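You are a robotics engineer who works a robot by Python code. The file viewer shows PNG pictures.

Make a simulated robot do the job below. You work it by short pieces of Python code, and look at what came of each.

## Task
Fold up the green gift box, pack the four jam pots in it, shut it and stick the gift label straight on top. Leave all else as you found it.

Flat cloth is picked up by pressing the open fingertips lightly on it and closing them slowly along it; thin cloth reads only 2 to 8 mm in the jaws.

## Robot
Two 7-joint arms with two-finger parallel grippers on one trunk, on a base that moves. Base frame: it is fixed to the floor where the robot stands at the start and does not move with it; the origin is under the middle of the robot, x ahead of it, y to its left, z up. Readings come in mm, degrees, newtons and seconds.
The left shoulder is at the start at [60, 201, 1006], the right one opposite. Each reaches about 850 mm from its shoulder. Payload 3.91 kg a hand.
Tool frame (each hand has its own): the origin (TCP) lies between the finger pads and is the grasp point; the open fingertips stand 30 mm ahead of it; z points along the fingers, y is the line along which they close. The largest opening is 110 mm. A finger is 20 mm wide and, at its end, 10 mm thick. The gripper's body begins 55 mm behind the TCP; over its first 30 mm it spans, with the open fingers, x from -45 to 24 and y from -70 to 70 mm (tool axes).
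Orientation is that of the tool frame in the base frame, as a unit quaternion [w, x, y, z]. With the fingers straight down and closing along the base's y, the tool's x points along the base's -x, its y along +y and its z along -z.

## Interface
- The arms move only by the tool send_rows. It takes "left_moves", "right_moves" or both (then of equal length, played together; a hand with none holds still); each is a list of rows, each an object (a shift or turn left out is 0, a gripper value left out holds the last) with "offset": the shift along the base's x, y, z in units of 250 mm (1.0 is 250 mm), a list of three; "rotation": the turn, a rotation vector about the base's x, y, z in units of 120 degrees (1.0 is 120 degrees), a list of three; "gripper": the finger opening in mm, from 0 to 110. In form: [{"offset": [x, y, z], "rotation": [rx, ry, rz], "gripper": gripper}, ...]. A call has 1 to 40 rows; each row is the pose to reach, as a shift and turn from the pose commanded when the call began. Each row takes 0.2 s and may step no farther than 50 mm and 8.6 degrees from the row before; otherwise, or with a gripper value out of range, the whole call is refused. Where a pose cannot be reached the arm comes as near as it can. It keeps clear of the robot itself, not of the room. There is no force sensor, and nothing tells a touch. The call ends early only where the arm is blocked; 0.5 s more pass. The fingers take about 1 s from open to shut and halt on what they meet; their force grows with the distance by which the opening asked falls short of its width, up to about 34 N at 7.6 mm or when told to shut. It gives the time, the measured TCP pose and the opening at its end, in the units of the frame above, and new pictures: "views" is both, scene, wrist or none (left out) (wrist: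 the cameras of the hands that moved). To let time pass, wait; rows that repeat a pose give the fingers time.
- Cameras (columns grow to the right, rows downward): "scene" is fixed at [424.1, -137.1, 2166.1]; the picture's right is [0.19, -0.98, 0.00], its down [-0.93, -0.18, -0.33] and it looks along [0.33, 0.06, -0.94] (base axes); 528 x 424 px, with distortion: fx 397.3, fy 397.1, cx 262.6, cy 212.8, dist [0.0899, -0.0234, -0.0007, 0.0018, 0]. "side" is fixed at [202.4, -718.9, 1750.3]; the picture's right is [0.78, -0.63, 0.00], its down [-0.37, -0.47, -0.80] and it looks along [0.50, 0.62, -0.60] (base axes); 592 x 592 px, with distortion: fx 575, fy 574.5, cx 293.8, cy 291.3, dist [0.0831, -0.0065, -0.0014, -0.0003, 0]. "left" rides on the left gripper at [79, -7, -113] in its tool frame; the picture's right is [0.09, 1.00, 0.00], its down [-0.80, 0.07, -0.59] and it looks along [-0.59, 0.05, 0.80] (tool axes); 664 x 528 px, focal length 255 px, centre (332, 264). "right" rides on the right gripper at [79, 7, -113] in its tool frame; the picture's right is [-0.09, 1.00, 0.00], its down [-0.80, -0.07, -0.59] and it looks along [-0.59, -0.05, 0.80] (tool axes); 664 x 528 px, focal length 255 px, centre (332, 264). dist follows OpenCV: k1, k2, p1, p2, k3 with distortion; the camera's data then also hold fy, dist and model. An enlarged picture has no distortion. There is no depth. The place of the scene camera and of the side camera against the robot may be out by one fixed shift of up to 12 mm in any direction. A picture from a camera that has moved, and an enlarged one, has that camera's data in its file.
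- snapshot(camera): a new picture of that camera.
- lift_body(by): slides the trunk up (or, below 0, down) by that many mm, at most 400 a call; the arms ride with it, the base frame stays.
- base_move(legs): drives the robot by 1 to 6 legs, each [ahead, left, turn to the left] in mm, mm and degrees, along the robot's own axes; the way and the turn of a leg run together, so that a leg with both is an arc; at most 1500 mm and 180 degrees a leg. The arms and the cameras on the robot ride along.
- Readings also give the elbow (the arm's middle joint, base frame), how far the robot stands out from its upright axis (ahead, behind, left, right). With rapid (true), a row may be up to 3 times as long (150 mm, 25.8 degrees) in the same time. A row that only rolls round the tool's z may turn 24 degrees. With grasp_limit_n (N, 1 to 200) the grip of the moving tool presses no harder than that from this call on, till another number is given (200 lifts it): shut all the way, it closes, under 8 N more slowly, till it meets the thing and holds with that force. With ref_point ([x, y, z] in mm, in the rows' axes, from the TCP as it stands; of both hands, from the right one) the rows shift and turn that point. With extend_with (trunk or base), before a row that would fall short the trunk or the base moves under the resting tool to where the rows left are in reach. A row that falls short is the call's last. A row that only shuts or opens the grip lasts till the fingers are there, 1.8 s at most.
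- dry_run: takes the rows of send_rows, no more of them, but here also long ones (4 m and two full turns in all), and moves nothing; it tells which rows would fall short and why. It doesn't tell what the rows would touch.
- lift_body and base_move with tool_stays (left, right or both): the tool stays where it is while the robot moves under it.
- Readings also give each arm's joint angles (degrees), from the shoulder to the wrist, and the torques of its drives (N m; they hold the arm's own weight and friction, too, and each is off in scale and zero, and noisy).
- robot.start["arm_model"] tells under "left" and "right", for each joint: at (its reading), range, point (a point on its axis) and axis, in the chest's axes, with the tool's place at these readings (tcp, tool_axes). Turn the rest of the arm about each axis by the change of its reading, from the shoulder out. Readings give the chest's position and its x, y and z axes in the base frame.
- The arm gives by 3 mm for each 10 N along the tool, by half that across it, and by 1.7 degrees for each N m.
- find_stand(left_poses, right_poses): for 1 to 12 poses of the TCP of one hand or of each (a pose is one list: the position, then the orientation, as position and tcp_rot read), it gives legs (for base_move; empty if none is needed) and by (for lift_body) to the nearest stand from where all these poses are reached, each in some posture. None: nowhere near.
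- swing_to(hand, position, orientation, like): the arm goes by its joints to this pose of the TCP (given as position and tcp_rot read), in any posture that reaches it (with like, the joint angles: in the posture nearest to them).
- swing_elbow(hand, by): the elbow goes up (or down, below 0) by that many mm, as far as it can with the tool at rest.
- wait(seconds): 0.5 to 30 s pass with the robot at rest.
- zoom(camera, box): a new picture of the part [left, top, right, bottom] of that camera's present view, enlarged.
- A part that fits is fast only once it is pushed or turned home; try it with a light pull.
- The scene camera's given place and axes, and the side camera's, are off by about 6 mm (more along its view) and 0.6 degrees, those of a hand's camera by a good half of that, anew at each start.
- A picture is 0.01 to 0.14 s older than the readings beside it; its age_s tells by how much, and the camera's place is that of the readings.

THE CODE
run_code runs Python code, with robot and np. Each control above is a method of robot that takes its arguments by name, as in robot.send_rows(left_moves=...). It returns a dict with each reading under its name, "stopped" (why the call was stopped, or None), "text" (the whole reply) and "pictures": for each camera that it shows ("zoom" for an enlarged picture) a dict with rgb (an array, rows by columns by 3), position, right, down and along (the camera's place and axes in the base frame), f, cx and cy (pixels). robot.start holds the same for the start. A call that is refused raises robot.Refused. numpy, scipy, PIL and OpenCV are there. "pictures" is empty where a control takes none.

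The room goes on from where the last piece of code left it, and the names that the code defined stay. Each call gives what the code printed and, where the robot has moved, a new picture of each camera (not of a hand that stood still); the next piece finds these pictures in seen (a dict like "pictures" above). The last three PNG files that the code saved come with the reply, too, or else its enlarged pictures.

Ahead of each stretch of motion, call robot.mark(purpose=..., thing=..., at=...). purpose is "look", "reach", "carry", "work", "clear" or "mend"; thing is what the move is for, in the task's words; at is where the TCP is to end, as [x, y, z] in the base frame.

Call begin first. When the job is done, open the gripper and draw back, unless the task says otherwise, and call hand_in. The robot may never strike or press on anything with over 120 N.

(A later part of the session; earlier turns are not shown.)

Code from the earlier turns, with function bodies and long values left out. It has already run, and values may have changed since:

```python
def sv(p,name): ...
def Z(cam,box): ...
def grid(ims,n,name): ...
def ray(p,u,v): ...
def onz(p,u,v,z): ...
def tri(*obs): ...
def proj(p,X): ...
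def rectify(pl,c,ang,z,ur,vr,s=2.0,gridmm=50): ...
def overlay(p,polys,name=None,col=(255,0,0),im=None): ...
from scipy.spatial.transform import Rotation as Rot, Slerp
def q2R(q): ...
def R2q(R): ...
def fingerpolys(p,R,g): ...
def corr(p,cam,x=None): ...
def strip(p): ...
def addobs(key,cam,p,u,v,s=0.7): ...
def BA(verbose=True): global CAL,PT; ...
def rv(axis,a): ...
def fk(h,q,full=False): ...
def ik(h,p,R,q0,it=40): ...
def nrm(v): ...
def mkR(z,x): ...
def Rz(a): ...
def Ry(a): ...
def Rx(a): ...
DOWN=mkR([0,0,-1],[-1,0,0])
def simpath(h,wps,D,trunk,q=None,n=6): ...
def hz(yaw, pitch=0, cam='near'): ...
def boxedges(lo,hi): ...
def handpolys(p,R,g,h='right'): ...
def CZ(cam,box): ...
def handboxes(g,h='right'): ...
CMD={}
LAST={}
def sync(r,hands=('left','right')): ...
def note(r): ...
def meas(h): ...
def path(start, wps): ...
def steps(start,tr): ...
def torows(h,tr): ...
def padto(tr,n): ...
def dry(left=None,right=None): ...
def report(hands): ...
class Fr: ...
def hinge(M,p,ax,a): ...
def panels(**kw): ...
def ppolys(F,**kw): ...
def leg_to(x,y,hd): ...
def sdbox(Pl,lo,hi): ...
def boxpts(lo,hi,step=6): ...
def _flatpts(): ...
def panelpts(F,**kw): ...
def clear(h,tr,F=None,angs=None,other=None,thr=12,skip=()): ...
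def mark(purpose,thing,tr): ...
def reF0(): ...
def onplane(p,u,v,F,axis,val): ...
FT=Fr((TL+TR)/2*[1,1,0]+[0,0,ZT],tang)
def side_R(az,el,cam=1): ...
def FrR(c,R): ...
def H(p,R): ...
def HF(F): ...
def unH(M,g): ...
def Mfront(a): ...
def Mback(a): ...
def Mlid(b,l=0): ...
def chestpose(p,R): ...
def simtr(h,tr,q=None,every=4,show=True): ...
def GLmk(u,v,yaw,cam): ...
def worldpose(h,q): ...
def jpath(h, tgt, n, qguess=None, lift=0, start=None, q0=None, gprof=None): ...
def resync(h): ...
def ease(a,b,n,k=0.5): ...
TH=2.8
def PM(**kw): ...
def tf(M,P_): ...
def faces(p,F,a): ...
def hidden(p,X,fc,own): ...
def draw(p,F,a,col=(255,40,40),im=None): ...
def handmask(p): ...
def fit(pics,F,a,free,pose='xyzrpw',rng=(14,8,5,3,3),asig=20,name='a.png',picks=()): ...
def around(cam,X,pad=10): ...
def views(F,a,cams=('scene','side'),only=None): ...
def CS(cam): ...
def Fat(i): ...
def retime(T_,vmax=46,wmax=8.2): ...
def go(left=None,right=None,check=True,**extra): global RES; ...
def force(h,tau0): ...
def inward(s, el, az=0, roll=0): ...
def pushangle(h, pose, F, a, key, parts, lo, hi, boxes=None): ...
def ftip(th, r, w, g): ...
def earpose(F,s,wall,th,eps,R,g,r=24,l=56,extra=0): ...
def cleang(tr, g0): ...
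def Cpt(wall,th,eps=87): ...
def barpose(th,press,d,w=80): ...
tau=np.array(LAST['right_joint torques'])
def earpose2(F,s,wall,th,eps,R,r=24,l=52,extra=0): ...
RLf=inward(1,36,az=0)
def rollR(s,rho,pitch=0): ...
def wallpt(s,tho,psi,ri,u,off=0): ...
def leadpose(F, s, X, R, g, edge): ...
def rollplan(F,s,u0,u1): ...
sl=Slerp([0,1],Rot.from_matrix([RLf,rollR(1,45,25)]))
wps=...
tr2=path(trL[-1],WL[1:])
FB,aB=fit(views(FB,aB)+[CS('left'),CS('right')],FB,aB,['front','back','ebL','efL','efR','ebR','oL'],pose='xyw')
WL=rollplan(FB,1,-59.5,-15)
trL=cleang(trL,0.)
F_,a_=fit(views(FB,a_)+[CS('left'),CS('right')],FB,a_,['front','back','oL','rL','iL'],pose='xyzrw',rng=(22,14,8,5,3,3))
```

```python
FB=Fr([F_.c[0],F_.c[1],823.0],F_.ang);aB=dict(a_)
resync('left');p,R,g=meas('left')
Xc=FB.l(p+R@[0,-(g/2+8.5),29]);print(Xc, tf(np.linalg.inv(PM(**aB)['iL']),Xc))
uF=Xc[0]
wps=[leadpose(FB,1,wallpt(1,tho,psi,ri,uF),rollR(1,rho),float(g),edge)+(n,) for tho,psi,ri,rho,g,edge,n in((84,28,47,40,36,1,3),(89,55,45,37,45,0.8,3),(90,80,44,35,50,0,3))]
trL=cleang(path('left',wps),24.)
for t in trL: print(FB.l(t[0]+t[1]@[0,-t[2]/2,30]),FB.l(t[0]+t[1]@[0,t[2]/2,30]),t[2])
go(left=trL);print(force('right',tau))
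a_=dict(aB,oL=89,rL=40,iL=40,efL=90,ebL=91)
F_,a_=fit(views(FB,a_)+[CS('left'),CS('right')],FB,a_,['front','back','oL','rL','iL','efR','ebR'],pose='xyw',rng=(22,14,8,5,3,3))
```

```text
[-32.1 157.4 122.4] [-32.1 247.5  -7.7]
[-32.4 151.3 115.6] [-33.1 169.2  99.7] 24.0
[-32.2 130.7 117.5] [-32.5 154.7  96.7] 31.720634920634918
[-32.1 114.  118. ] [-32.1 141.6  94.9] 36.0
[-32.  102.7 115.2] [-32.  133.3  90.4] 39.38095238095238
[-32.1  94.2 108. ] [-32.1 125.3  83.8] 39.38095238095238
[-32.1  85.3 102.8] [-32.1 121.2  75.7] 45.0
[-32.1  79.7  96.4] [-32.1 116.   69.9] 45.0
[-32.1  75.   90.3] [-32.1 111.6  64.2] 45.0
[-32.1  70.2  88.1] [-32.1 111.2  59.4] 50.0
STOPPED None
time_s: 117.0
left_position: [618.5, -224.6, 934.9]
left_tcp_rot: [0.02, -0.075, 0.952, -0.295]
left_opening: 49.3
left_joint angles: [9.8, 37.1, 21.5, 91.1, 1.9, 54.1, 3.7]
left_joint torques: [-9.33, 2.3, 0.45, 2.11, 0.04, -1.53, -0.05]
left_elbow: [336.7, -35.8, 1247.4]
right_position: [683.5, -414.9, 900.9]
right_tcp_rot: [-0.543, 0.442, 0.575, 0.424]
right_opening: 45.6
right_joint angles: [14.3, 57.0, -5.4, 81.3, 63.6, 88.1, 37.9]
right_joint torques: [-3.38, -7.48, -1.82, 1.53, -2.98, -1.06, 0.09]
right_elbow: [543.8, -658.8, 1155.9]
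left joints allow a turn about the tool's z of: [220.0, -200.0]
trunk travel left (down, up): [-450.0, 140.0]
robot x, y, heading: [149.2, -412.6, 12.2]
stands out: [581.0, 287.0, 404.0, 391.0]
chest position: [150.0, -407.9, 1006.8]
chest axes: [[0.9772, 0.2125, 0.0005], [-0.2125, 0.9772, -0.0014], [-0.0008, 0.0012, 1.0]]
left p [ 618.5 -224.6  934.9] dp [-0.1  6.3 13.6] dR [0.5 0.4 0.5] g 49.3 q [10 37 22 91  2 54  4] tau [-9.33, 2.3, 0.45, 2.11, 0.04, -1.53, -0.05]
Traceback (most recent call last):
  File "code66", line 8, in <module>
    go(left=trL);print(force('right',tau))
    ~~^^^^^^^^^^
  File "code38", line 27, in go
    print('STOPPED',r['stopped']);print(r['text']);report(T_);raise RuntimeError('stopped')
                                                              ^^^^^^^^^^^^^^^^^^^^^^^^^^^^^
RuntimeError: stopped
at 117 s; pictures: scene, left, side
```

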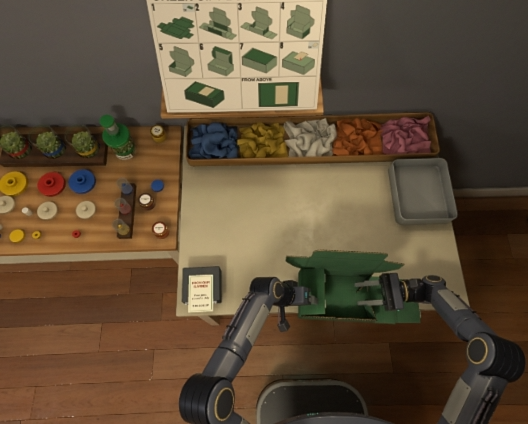

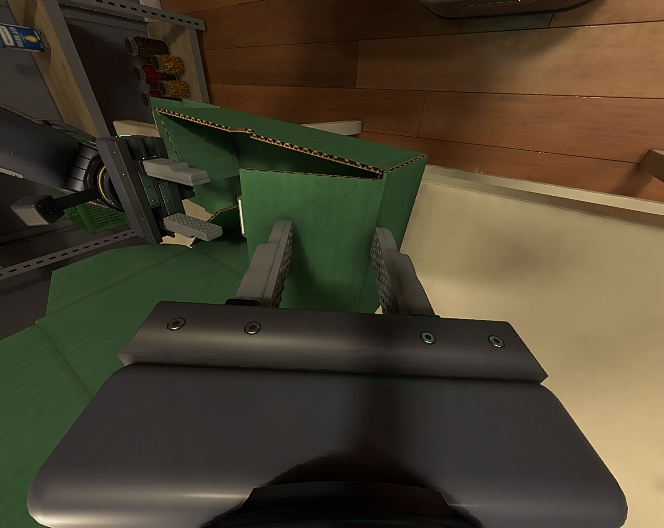

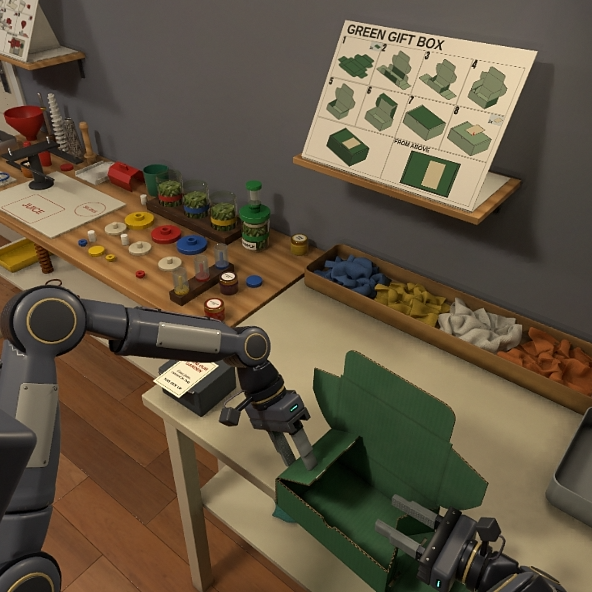

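```python
p,R,g=meas('left');print(FB.l(p+R@[0,-g/2,30]),FB.l(p+R@[0,g/2,30]))
a_=dict(aB,oL=90,rL=32,iL=32,efL=90,ebL=91)
pics=views(FB,a_)+[CS('left'),CS('right')]
F_,a_=fit(pics,FB,a_,['front','back','oL','rL','iL','efR','ebR'],pose='xyw',rng=(22,14,8,5,3,3))
grid([CZ('left',[220,130,460,320])['rgb'],CZ('right',[250,110,440,260])['rgb']],2,'b.png')
```

```text
[-31.   76.9 101.1] [-31.6 117.6  73.2]
fit: n 529 med 0.65 c [ 665.7 -333.2  823. ] rpy [0.  0.  8.2] {'front': (87.8, 100), 'back': (89.7, 0), 'oL': (90.7, 35), 'rL': (27.6, 0), 'iL': (32.0, 64), 'efR': (107.3, 17), 'ebR': (127.9, 27)}
at 117 s; pictures: a.png, b.png
```

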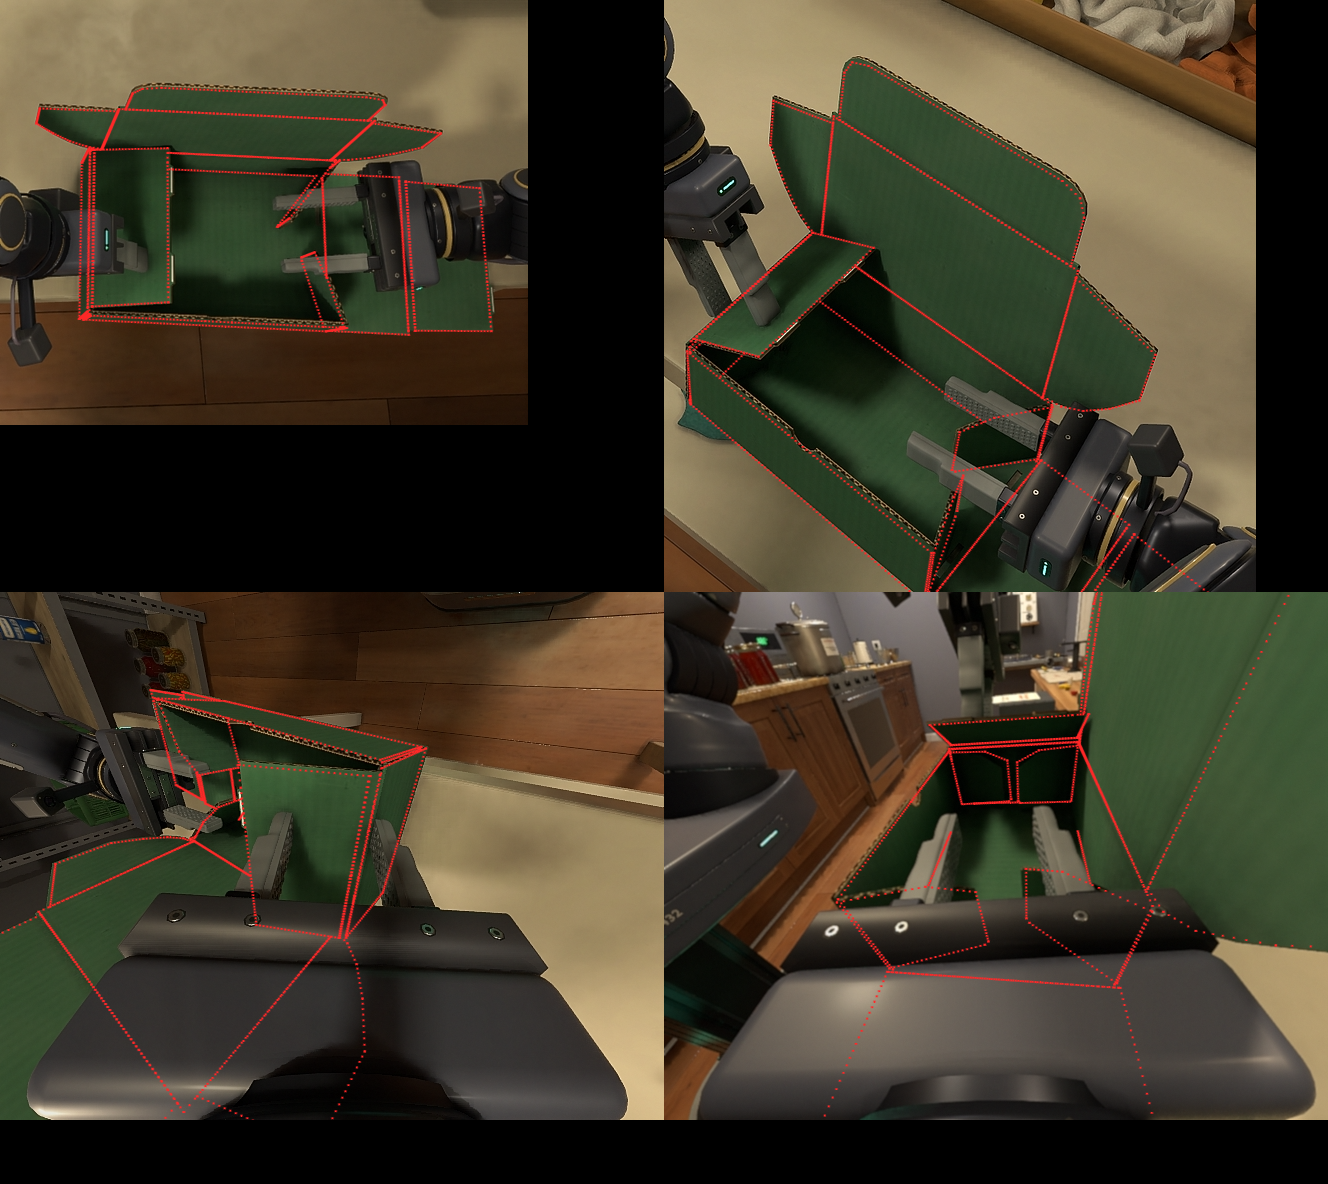

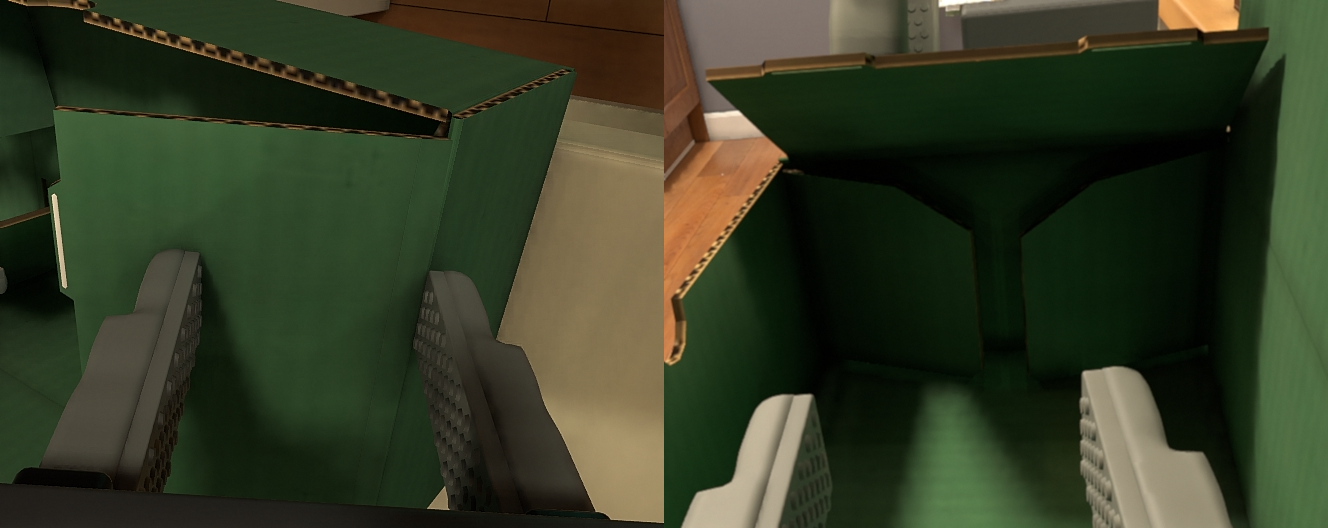

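```python
import inspect
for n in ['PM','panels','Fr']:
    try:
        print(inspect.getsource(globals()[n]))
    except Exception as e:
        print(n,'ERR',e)
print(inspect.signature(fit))
F=F_
V=views(F,a_)
L=CS('left');Rr=CS('right')
grid([V[0]['rgb'],V[1]['rgb'],L['rgb'],Rr['rgb']],2,'a.png')
print(LAST.keys())
```

```text
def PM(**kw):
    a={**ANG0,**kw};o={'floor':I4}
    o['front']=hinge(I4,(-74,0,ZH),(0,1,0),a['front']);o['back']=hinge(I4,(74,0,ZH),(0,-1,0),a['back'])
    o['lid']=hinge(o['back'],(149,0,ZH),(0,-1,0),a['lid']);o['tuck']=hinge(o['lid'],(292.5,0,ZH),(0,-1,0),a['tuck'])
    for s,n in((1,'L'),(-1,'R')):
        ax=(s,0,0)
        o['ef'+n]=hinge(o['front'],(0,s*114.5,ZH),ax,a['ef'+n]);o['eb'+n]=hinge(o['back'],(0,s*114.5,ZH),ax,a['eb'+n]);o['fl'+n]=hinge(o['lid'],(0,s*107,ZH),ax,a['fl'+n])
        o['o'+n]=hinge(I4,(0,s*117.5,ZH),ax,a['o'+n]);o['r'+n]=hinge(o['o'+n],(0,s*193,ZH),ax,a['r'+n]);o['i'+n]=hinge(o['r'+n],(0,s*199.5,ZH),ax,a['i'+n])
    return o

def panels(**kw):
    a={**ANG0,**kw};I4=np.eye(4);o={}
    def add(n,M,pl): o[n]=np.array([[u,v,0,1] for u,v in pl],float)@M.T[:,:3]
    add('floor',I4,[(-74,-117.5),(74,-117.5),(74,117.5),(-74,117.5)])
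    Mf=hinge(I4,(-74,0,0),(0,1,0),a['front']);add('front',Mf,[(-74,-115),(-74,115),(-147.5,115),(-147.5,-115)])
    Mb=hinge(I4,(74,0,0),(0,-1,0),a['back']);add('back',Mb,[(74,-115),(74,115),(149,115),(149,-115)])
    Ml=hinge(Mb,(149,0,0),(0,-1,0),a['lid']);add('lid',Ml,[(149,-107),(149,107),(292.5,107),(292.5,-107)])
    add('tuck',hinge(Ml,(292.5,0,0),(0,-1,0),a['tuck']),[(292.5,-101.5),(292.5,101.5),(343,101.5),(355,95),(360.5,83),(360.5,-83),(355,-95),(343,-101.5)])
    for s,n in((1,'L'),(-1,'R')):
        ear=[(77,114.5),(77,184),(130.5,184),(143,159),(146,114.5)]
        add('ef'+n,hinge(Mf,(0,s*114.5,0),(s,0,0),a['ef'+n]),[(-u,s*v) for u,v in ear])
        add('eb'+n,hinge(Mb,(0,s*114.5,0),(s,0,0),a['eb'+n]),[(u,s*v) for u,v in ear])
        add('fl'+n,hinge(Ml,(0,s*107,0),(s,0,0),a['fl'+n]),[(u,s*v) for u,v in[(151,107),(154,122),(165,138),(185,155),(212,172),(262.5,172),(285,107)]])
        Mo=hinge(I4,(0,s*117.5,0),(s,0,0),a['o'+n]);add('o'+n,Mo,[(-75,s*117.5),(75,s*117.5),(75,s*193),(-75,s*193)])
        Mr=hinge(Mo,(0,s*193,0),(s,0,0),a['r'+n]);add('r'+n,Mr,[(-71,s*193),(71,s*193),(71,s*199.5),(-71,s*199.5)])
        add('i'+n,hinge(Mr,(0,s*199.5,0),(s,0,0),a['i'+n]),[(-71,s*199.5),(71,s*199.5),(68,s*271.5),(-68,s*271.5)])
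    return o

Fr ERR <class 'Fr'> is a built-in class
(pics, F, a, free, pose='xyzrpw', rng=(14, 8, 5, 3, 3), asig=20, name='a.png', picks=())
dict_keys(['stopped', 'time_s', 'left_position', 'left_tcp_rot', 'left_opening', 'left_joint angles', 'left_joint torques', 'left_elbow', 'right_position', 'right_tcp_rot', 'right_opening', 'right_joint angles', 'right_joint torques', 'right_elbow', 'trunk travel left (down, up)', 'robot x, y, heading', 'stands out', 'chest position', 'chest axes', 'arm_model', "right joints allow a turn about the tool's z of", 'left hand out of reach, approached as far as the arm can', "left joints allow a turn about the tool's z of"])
at 117 s; pictures: a.png
```

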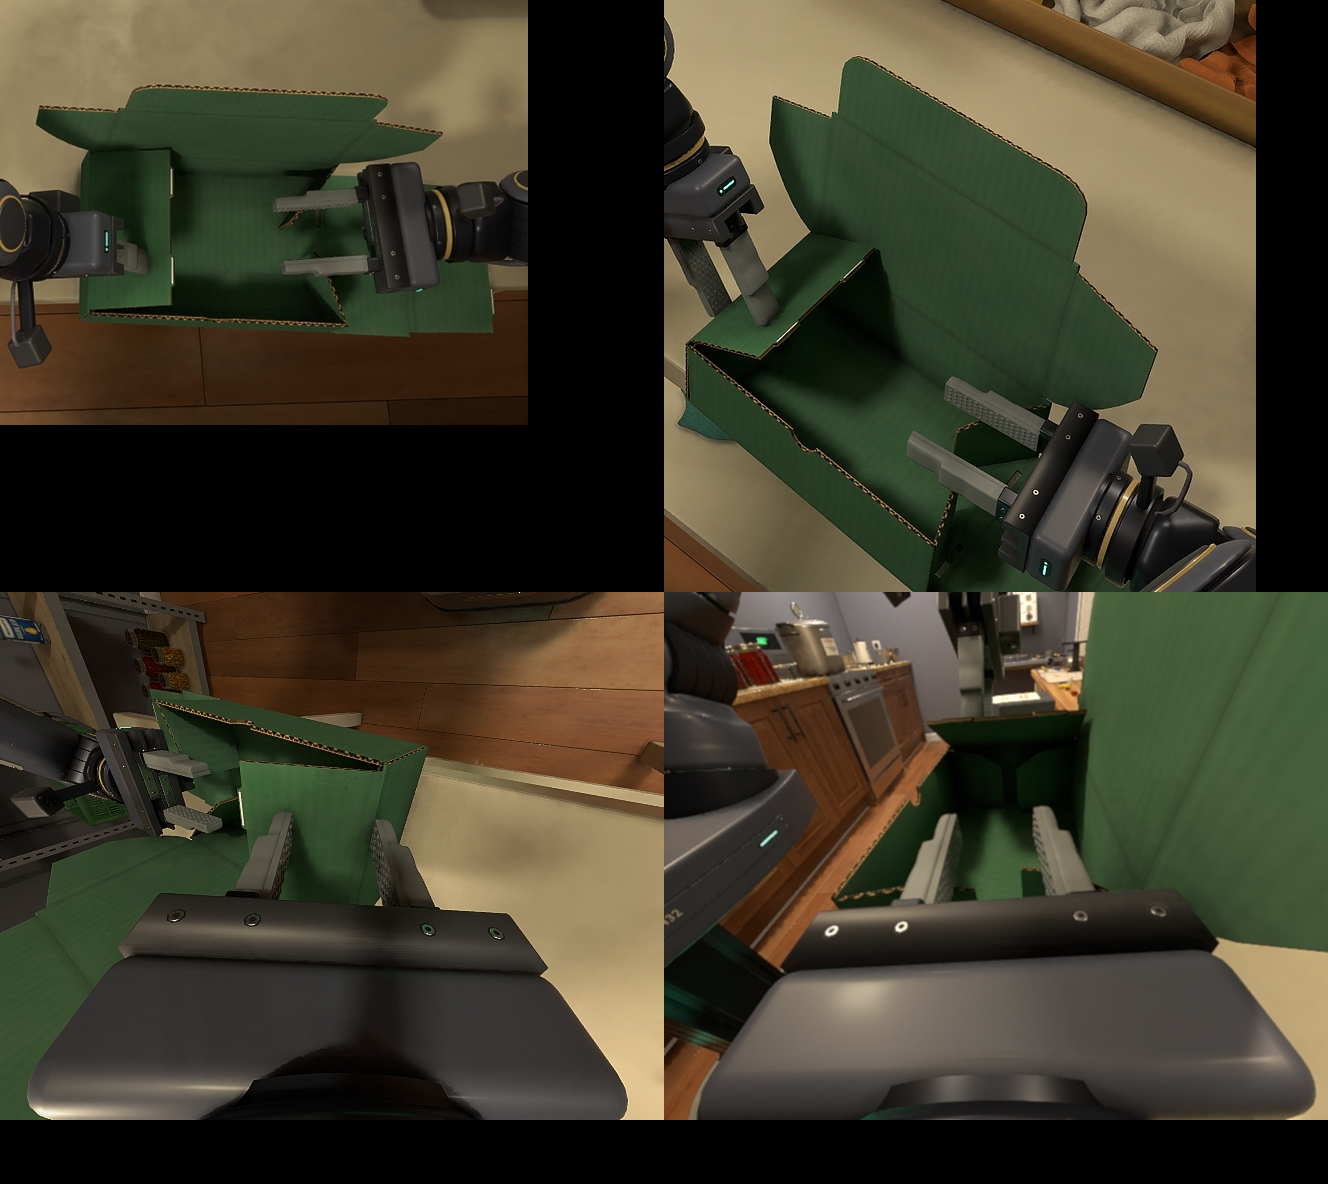

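```python
def fpos(F,s,pose):
    p,R,g=pose;a=F.l(p+R@[0,g/2,30]);b=F.l(p+R@[0,-g/2,30]);a=np.ravel(a);b=np.ravel(b)
    i,o=(a,b) if s*a[1]<s*b[1] else (b,a)
    return 'in u%.1f w%.1f z%.1f | out w%.1f z%.1f | g%.1f'%(i[0],s*i[1],i[2],s*o[1],o[2],g)
def rollwp(F,s,u,psi,ri,rho,wo,tho=90.3):
    X=wallpt(s,tho,psi,ri,u);X=np.ravel(X);g=(wo-s*X[1])/np.cos(np.radians(rho))
    return leadpose(F,s,X,rollR(s,rho),float(g),0)
print('meas',fpos(F,1,meas('left')));print('cmd',fpos(F,1,CMD['left']))
pm=meas('left')[0]
w1=(pm+F.R@[0,2.5,2.5],CMD['left'][1],58.)
trA=path('left',[w1+(3,)]);trA=[(p,R,58.) for p,R,g in trA]
W=[rollwp(F,1,-31,90,42,33,122)+(4,),rollwp(F,1,-31,115,42,22,122)+(3,),rollwp(F,1,-31,145,43,9,120.5)+(4,),rollwp(F,1,-31,165,46,3,119.8)+(4,)]
trB=cleang(path(trA[-1],W),58.)
for i,t in enumerate(trA+trB): print(i,fpos(F,1,t))
dry(left=trA+trB)
clear('left',trA+trB,F,a_,other=('right',[meas('right')]),skip=('oL','rL','iL','efL','ebL'))
```

```text
meas in u-30.9 w76.9 z101.1 | out w117.6 z73.2 | g49.3
cmd in u-31.9 w70.3 z88.1 | out w111.2 z59.4 | g50.0
0 in u-31.7 w69.6 z95.2 | out w117.1 z61.9 | g58.0
1 in u-31.3 w73.3 z102.1 | out w120.9 z68.8 | g58.0
2 in u-31.1 w75.7 z106.5 | out w123.3 z73.2 | g58.0
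3 in u-31.1 w75.1 z101.5 | out w122.8 z68.5 | g58.0
4 in u-31.1 w74.1 z93.7 | out w122.0 z61.0 | g58.0
5 in u-31.0 w73.0 z85.4 | out w121.2 z53.2 | g58.0
6 in u-31.0 w70.5 z79.9 | out w122.0 z46.4 | g61.4
7 in u-31.0 w69.5 z74.3 | out w122.4 z43.2 | g61.4
8 in u-31.0 w71.1 z67.2 | out w121.9 z42.2 | g56.6
9 in u-31.0 w73.0 z60.9 | out w122.0 z41.1 | g52.8
10 in u-31.0 w75.6 z55.2 | out w122.0 z39.8 | g48.9
11 in u-31.0 w78.8 z49.9 | out w121.7 z38.6 | g44.4
12 in u-31.0 w82.2 z45.3 | out w121.2 z37.3 | g39.8
13 in u-31.0 w85.3 z41.5 | out w120.5 z35.9 | g35.7
14 in u-31.0 w88.6 z38.0 | out w120.0 z34.2 | g31.6
15 in u-31.0 w92.4 z34.8 | out w119.8 z32.3 | g27.6
16 in u-31.0 w94.0 z32.3 | out w121.5 z30.5 | g27.6
17 in u-31.0 w97.6 z30.8 | out w119.8 z29.6 | g22.2
left 18 rows, max step (np.float64(8.0), np.float64(4.3))
every row is in reach
left near:
at 117 s; pictures: scene, side
```

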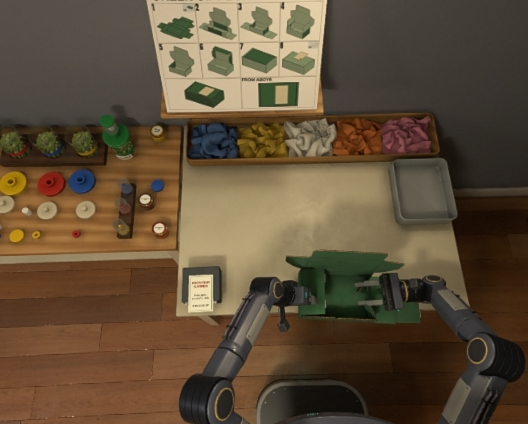

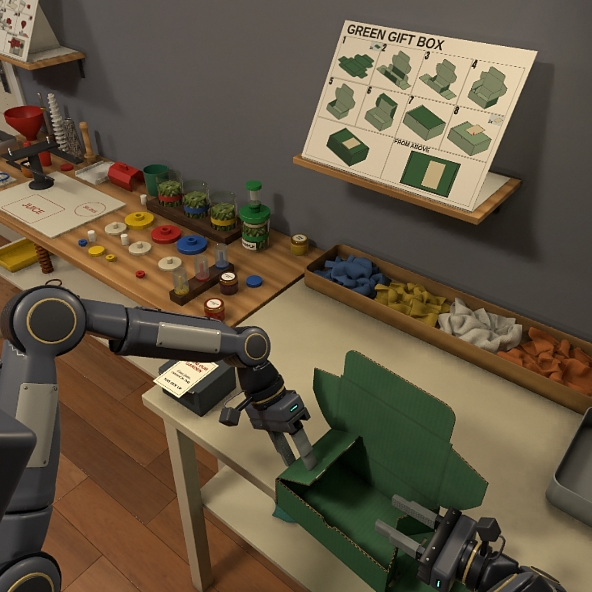

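```python
w1=(pm+F.R@[0,2.0,3.0],CMD['left'][1],60.)
trA=path('left',[w1+(3,)]);trA=[(p,R,50. if i==0 else 60.) for i,(p,R,g) in enumerate(trA)]
W=[rollwp(F,1,-31,90,42,33,121.3)+(4,),rollwp(F,1,-31,115,42,22,122)+(3,),rollwp(F,1,-31,145,43,9,120.5)+(4,),rollwp(F,1,-31,165,46,3,119.8)+(4,)]
trB=cleang(path(trA[-1],W),60.)
mark('mend','left side wall of the gift box',trA);go(left=trA)
print(fpos(F,1,meas('left')))
if abs(LAST['left_opening']-60)<4:
    mark('work','left inner wall of the gift box',trB);go(left=trB)
    print(fpos(F,1,meas('left')))
V=views(F,a_);L=CS('left');Rr=CZ('right',[232,80,452,255])
grid([V[0]['rgb'],V[1]['rgb'],L['rgb'],Rr['rgb']],2,'a.png')
```

```text
t 118.1 rows 3
left p [ 619.4 -225.1  936. ] dp [ 1.2 -2.5 -1.9] dR [-0.4  0.4 -0.1] g 60.4 q [11 37 22 91  3 55  2] tau [-6.89, -8.77, 3.21, -4.21, 0.61, -0.17, 0.02]
in u-30.4 w71.6 z106.0 | out w120.9 z71.1 | g60.4
t 121.6 rows 15
left p [ 620.3 -228.3  882.9] dp [ 1.   0.1 -0.3] dR [ 0.1 -0.1  0.2] g 21.5 q [-15  42   3  90 -22  55  28] tau [-8.75, -7.5, 2.37, -3.45, 0.74, -0.12, 0.07]
in u-29.9 w98.0 z30.5 | out w119.5 z29.4 | g21.5
at 122 s; pictures: scene, right, left, side, a.png
```

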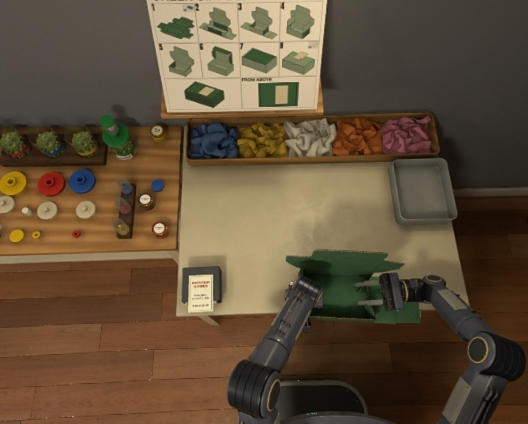

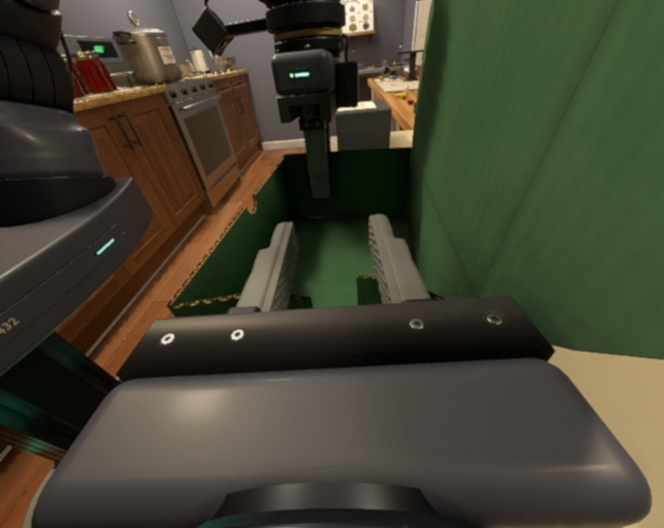

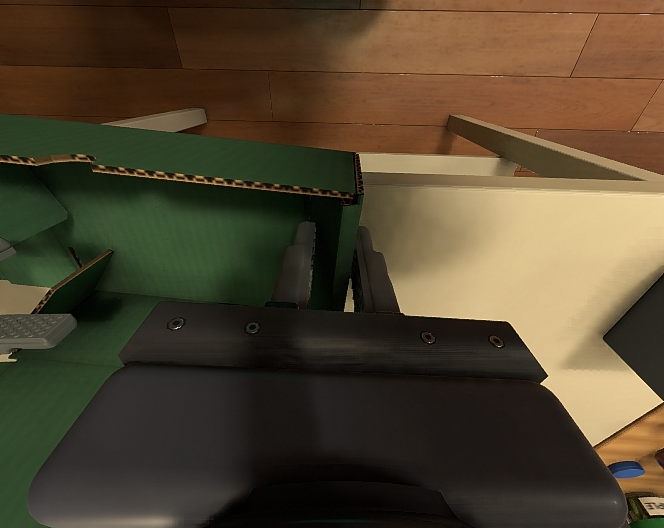

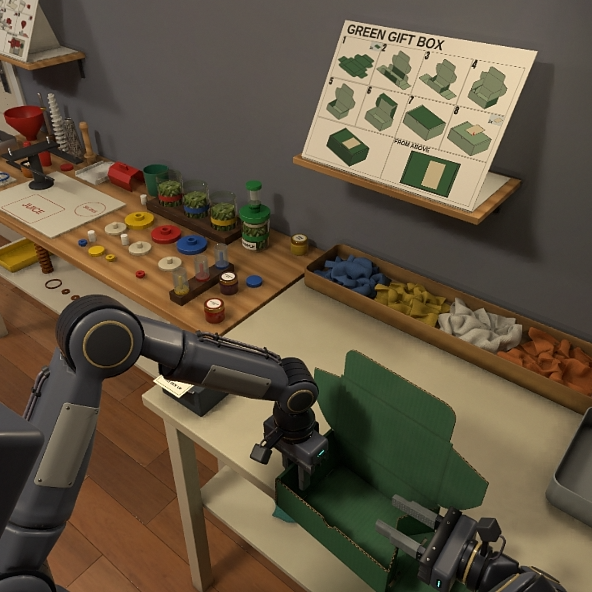

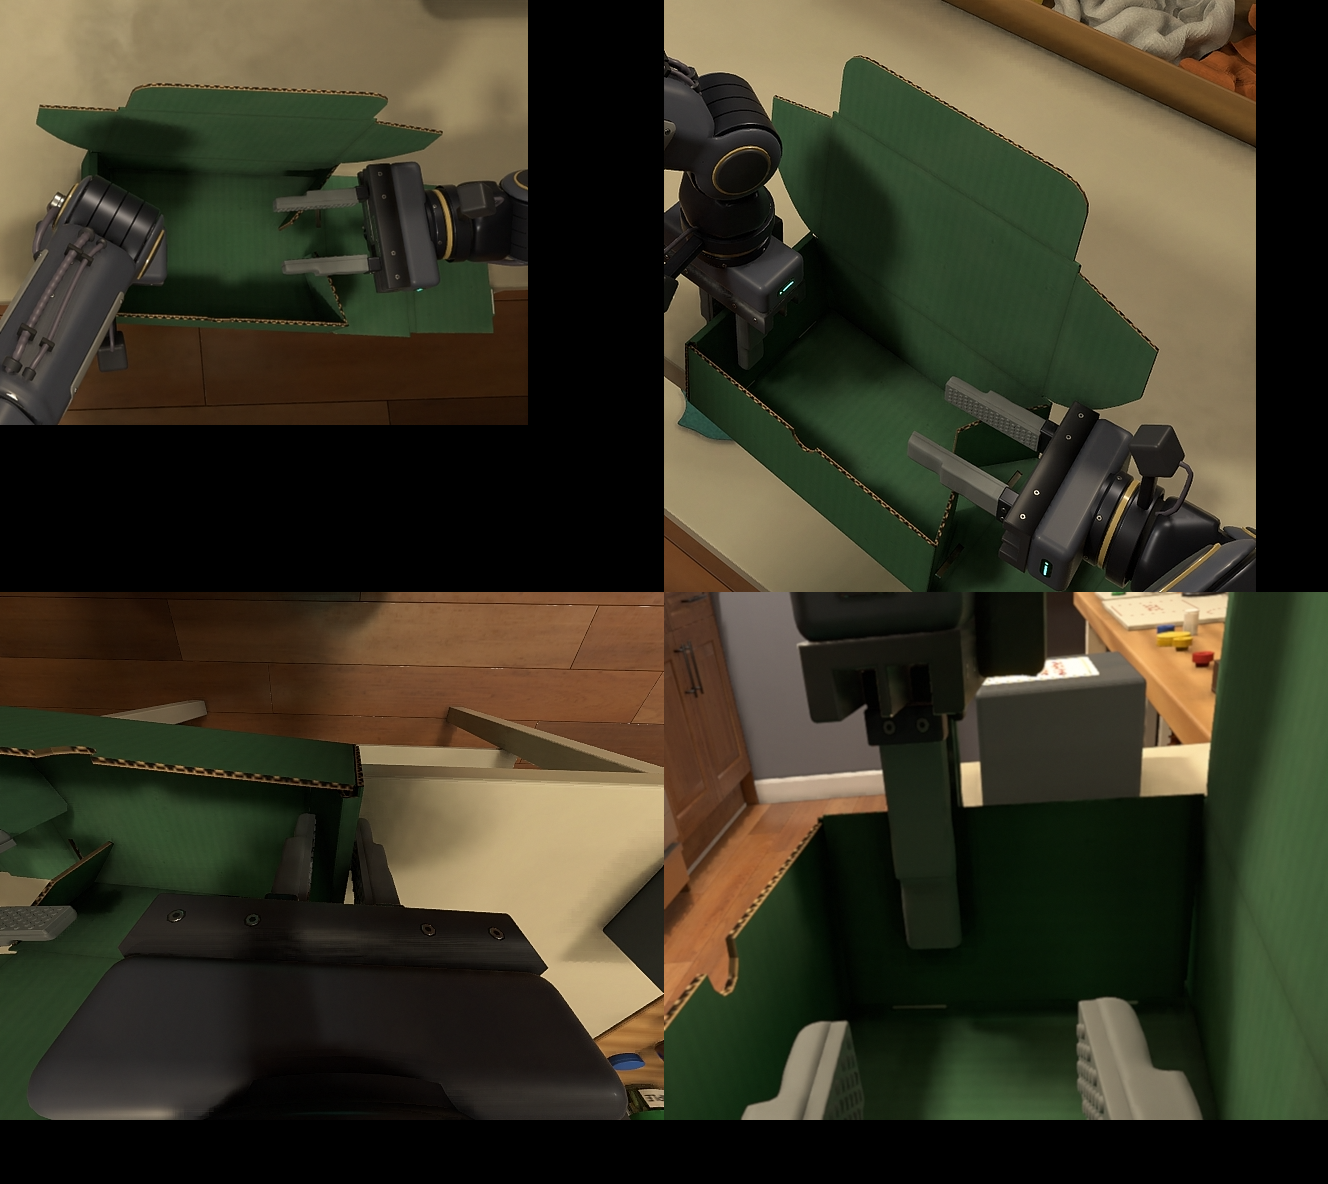

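```python
R0=rollR(1,0)
def tcpat(F,s,u,w,ztip,R): return np.ravel(F.w([u,s*w,ztip+30]))
trC=path('left',[(tcpat(F,1,-31,114.3,23,R0),R0,9.,4),(tcpat(F,1,-31,114.3,17,R0),R0,9.,4)])
gs=[18.,14.,10.,0.,0.,0.,0.,0.];trC=[(p,R,g) for (p,R,_),g in zip(trC,gs)]
for i,t in enumerate(trC): print(i,fpos(F,1,t))
mark('work','tabs of the left inner wall',trC);go(left=trC,grasp_limit_n=18)
print(fpos(F,1,meas('left')))
V=views(F,a_);L=CZ('left',[230,120,450,295]);Rr=CZ('right',[262,130,432,250])
def br(im,k=2.5): return np.clip(im.astype(float)*k,0,255).astype(np.uint8)
grid([V[0]['rgb'],br(V[1]['rgb'],1.6),br(L['rgb'],1.6),br(Rr['rgb'])],2,'a.png')
```

```text
0 in u-31.3 w100.9 z29.3 | out w118.9 z28.6 | g18.0
1 in u-31.6 w104.8 z27.2 | out w118.8 z26.9 | g14.0
2 in u-31.6 w108.6 z24.9 | out w118.5 z24.9 | g10.0
3 in u-31.0 w114.3 z23.0 | out w114.3 z23.0 | g0.0
4 in u-31.0 w114.3 z21.2 | out w114.3 z21.2 | g0.0
5 in u-31.0 w114.3 z19.4 | out w114.3 z19.4 | g0.0
6 in u-31.0 w114.3 z17.9 | out w114.3 z17.9 | g0.0
7 in u-31.0 w114.3 z17.0 | out w114.3 z17.0 | g0.0
t 123.3 rows 8
left p [ 619.2 -223.6  877.5] dp [0.4 0.9 7.5] dR [0.2 0.  1. ] g 11.4 q [-16  44   2  90 -26  56  23] tau [-8.37, -2.63, 2.17, -2.47, 0.61, -1.1, -0.27]
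in u-31.1 w109.6 z24.5 | out w120.9 z24.5 | g11.4
at 123 s; pictures: scene, left, side, a.png
```

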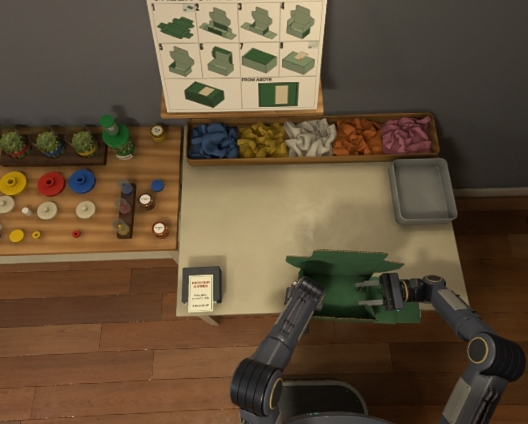

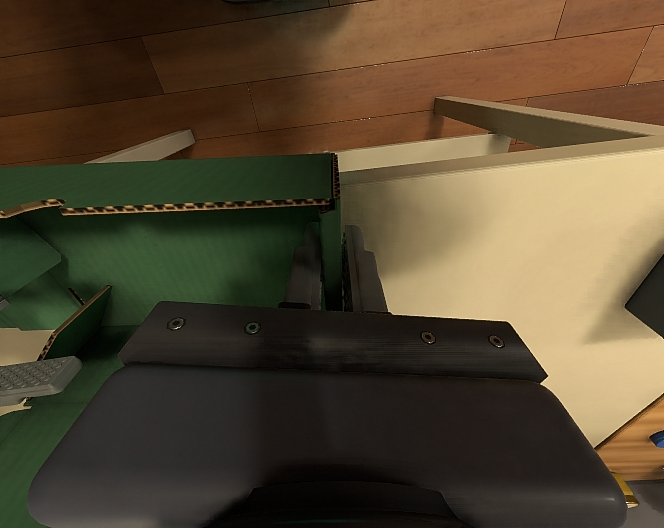

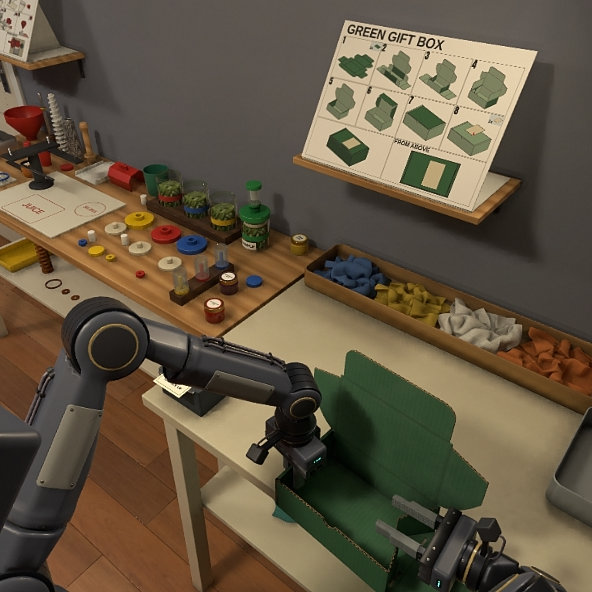

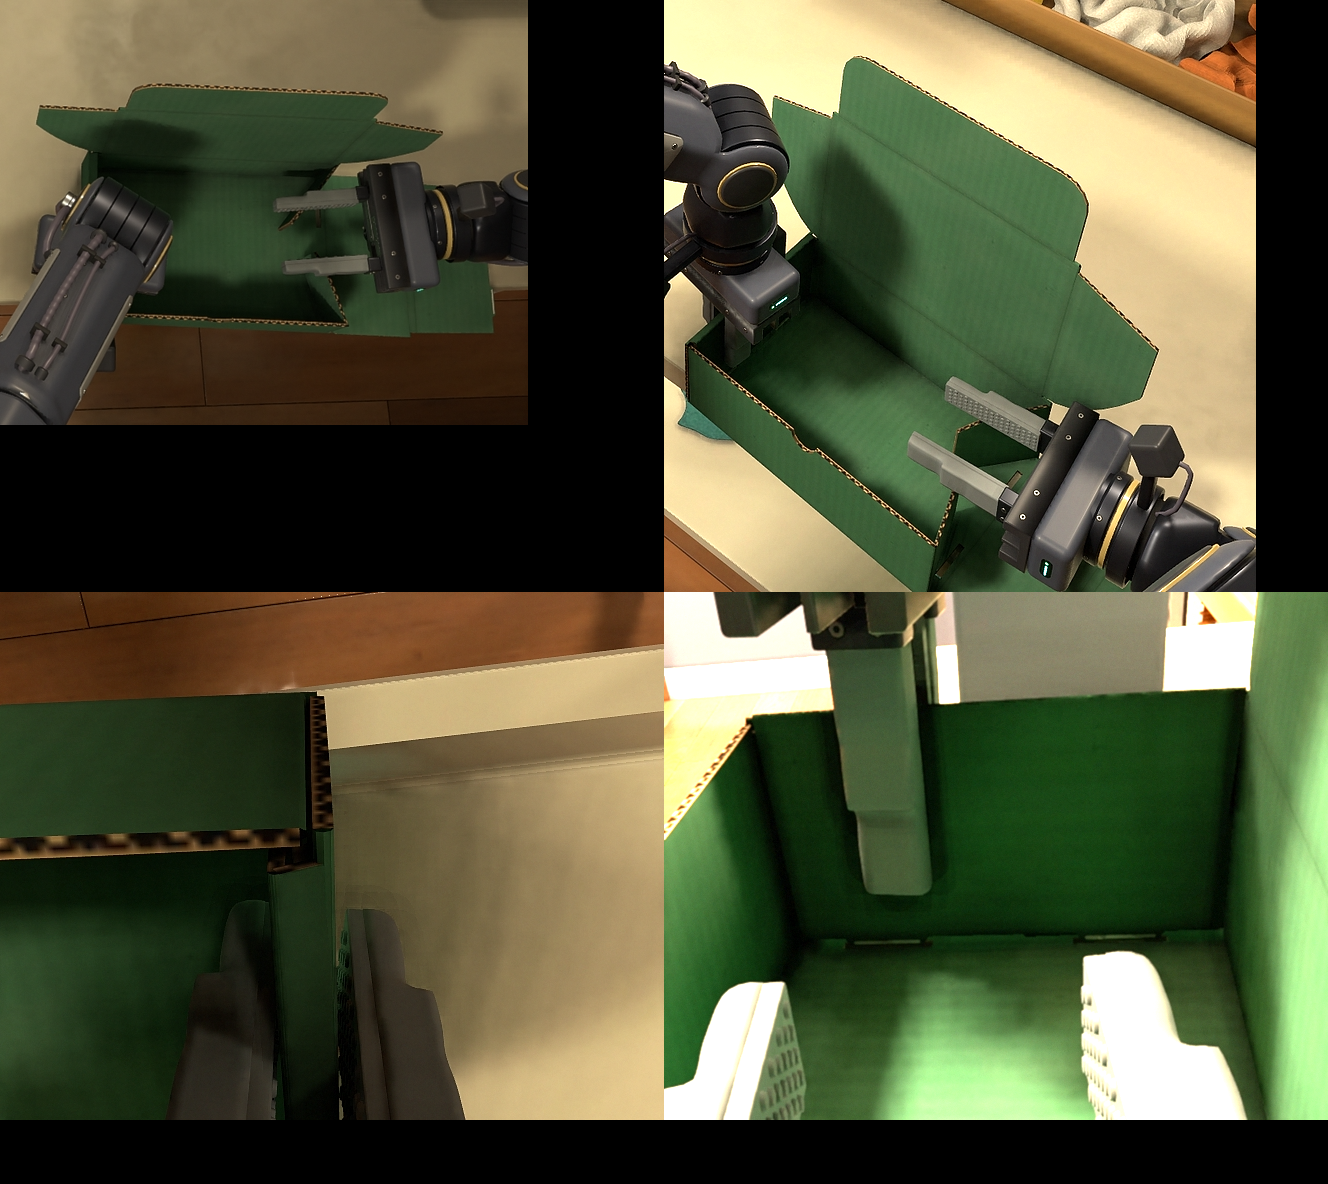

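```python
Rr=CZ('right',[290,195,400,240]);
im=np.clip((Rr['rgb'].astype(float)/255)**0.6*1.6*255,0,255).astype(np.uint8)
a_.update(oL=90.,rL=90.,iL=90.)
polys=[F.w(np.array([[-68,109.6,2.1],[68,109.6,2.1]])),F.w(np.array([[-53,109,0],[-24,109,0]])),F.w(np.array([[53,109,0],[24,109,0]]))]
Rr2=dict(Rr);Rr2['rgb']=im
grid([im,overlay(Rr2,polys)],1,'a.png');print(im.shape,Rr['f'],np.linalg.norm(Rr['position']-F.w([0,110,0])))
```

```text
(528, 664, 3) 1539.0 344.06969678117656
at 123 s; pictures: a.png
```

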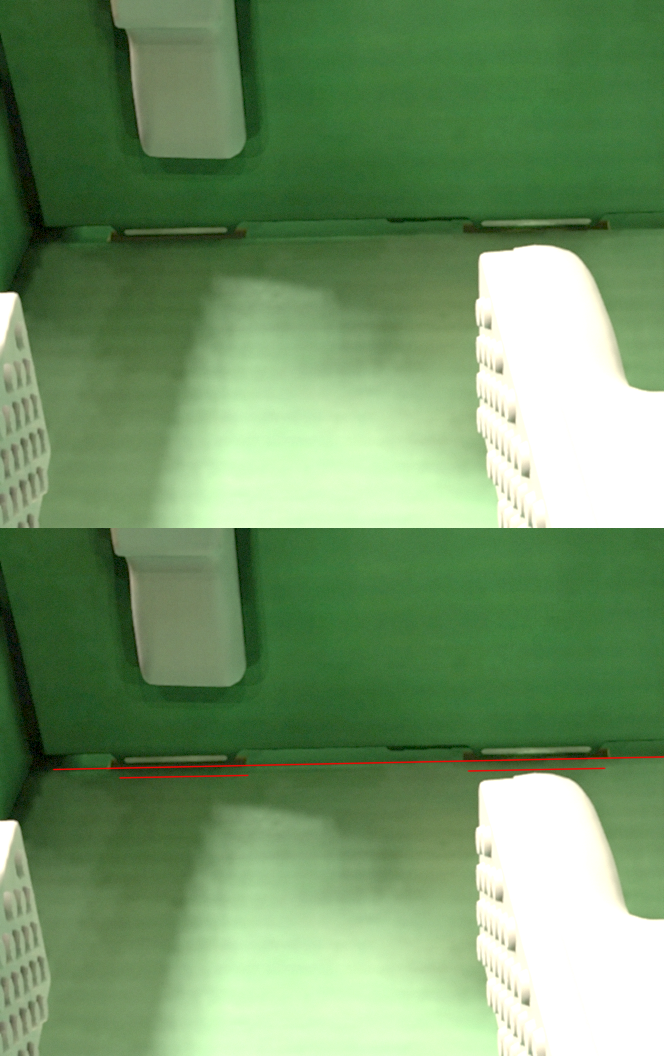

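```python
def gam(im,g=0.6,k=1.5): return np.clip((im.astype(float)/255)**g*k*255,0,255).astype(np.uint8)
L0=CZ('left',[290,170,390,250]);R0_=CZ('right',[290,195,400,240])
Rb=F.R@rollR(1,0)
trD=path('left',[(tcpat(F,1,-31,114.5,11,Rb),Rb,0.,5)])
for i,t in enumerate(trD): print(i,fpos(F,1,t))
mark('work','tabs of the left inner wall',trD);go(left=trD,grasp_limit_n=14)
print(fpos(F,1,meas('left')))
L=CZ('left',[290,170,390,250]);Rr=CZ('right',[290,195,400,240])
grid([gam(L0['rgb']),gam(R0_['rgb']),gam(L['rgb']),gam(Rr['rgb'])],2,'a.png')
```

```text
0 in u-31.0 w114.3 z16.1 | out w114.3 z16.1 | g0.0
1 in u-31.0 w114.4 z14.7 | out w114.4 z14.7 | g0.0
2 in u-31.0 w114.4 z13.1 | out w114.4 z13.1 | g0.0
3 in u-31.0 w114.5 z11.8 | out w114.5 z11.8 | g0.0
4 in u-31.0 w114.5 z11.0 | out w114.5 z11.0 | g0.0
t 124.7 rows 5
left p [ 620.8 -222.5  868.4] dp [2.1 1.8 4.4] dR [ 0.1 -0.3  0.2] g 9.3 q [-17  44   0  91 -25  54  29] tau [-7.48, -5.61, 2.13, -2.58, 0.8, -0.69, 0.08]
in u-28.5 w111.4 z15.4 | out w120.7 z15.4 | g9.3
at 125 s; pictures: scene, left, side, a.png
```

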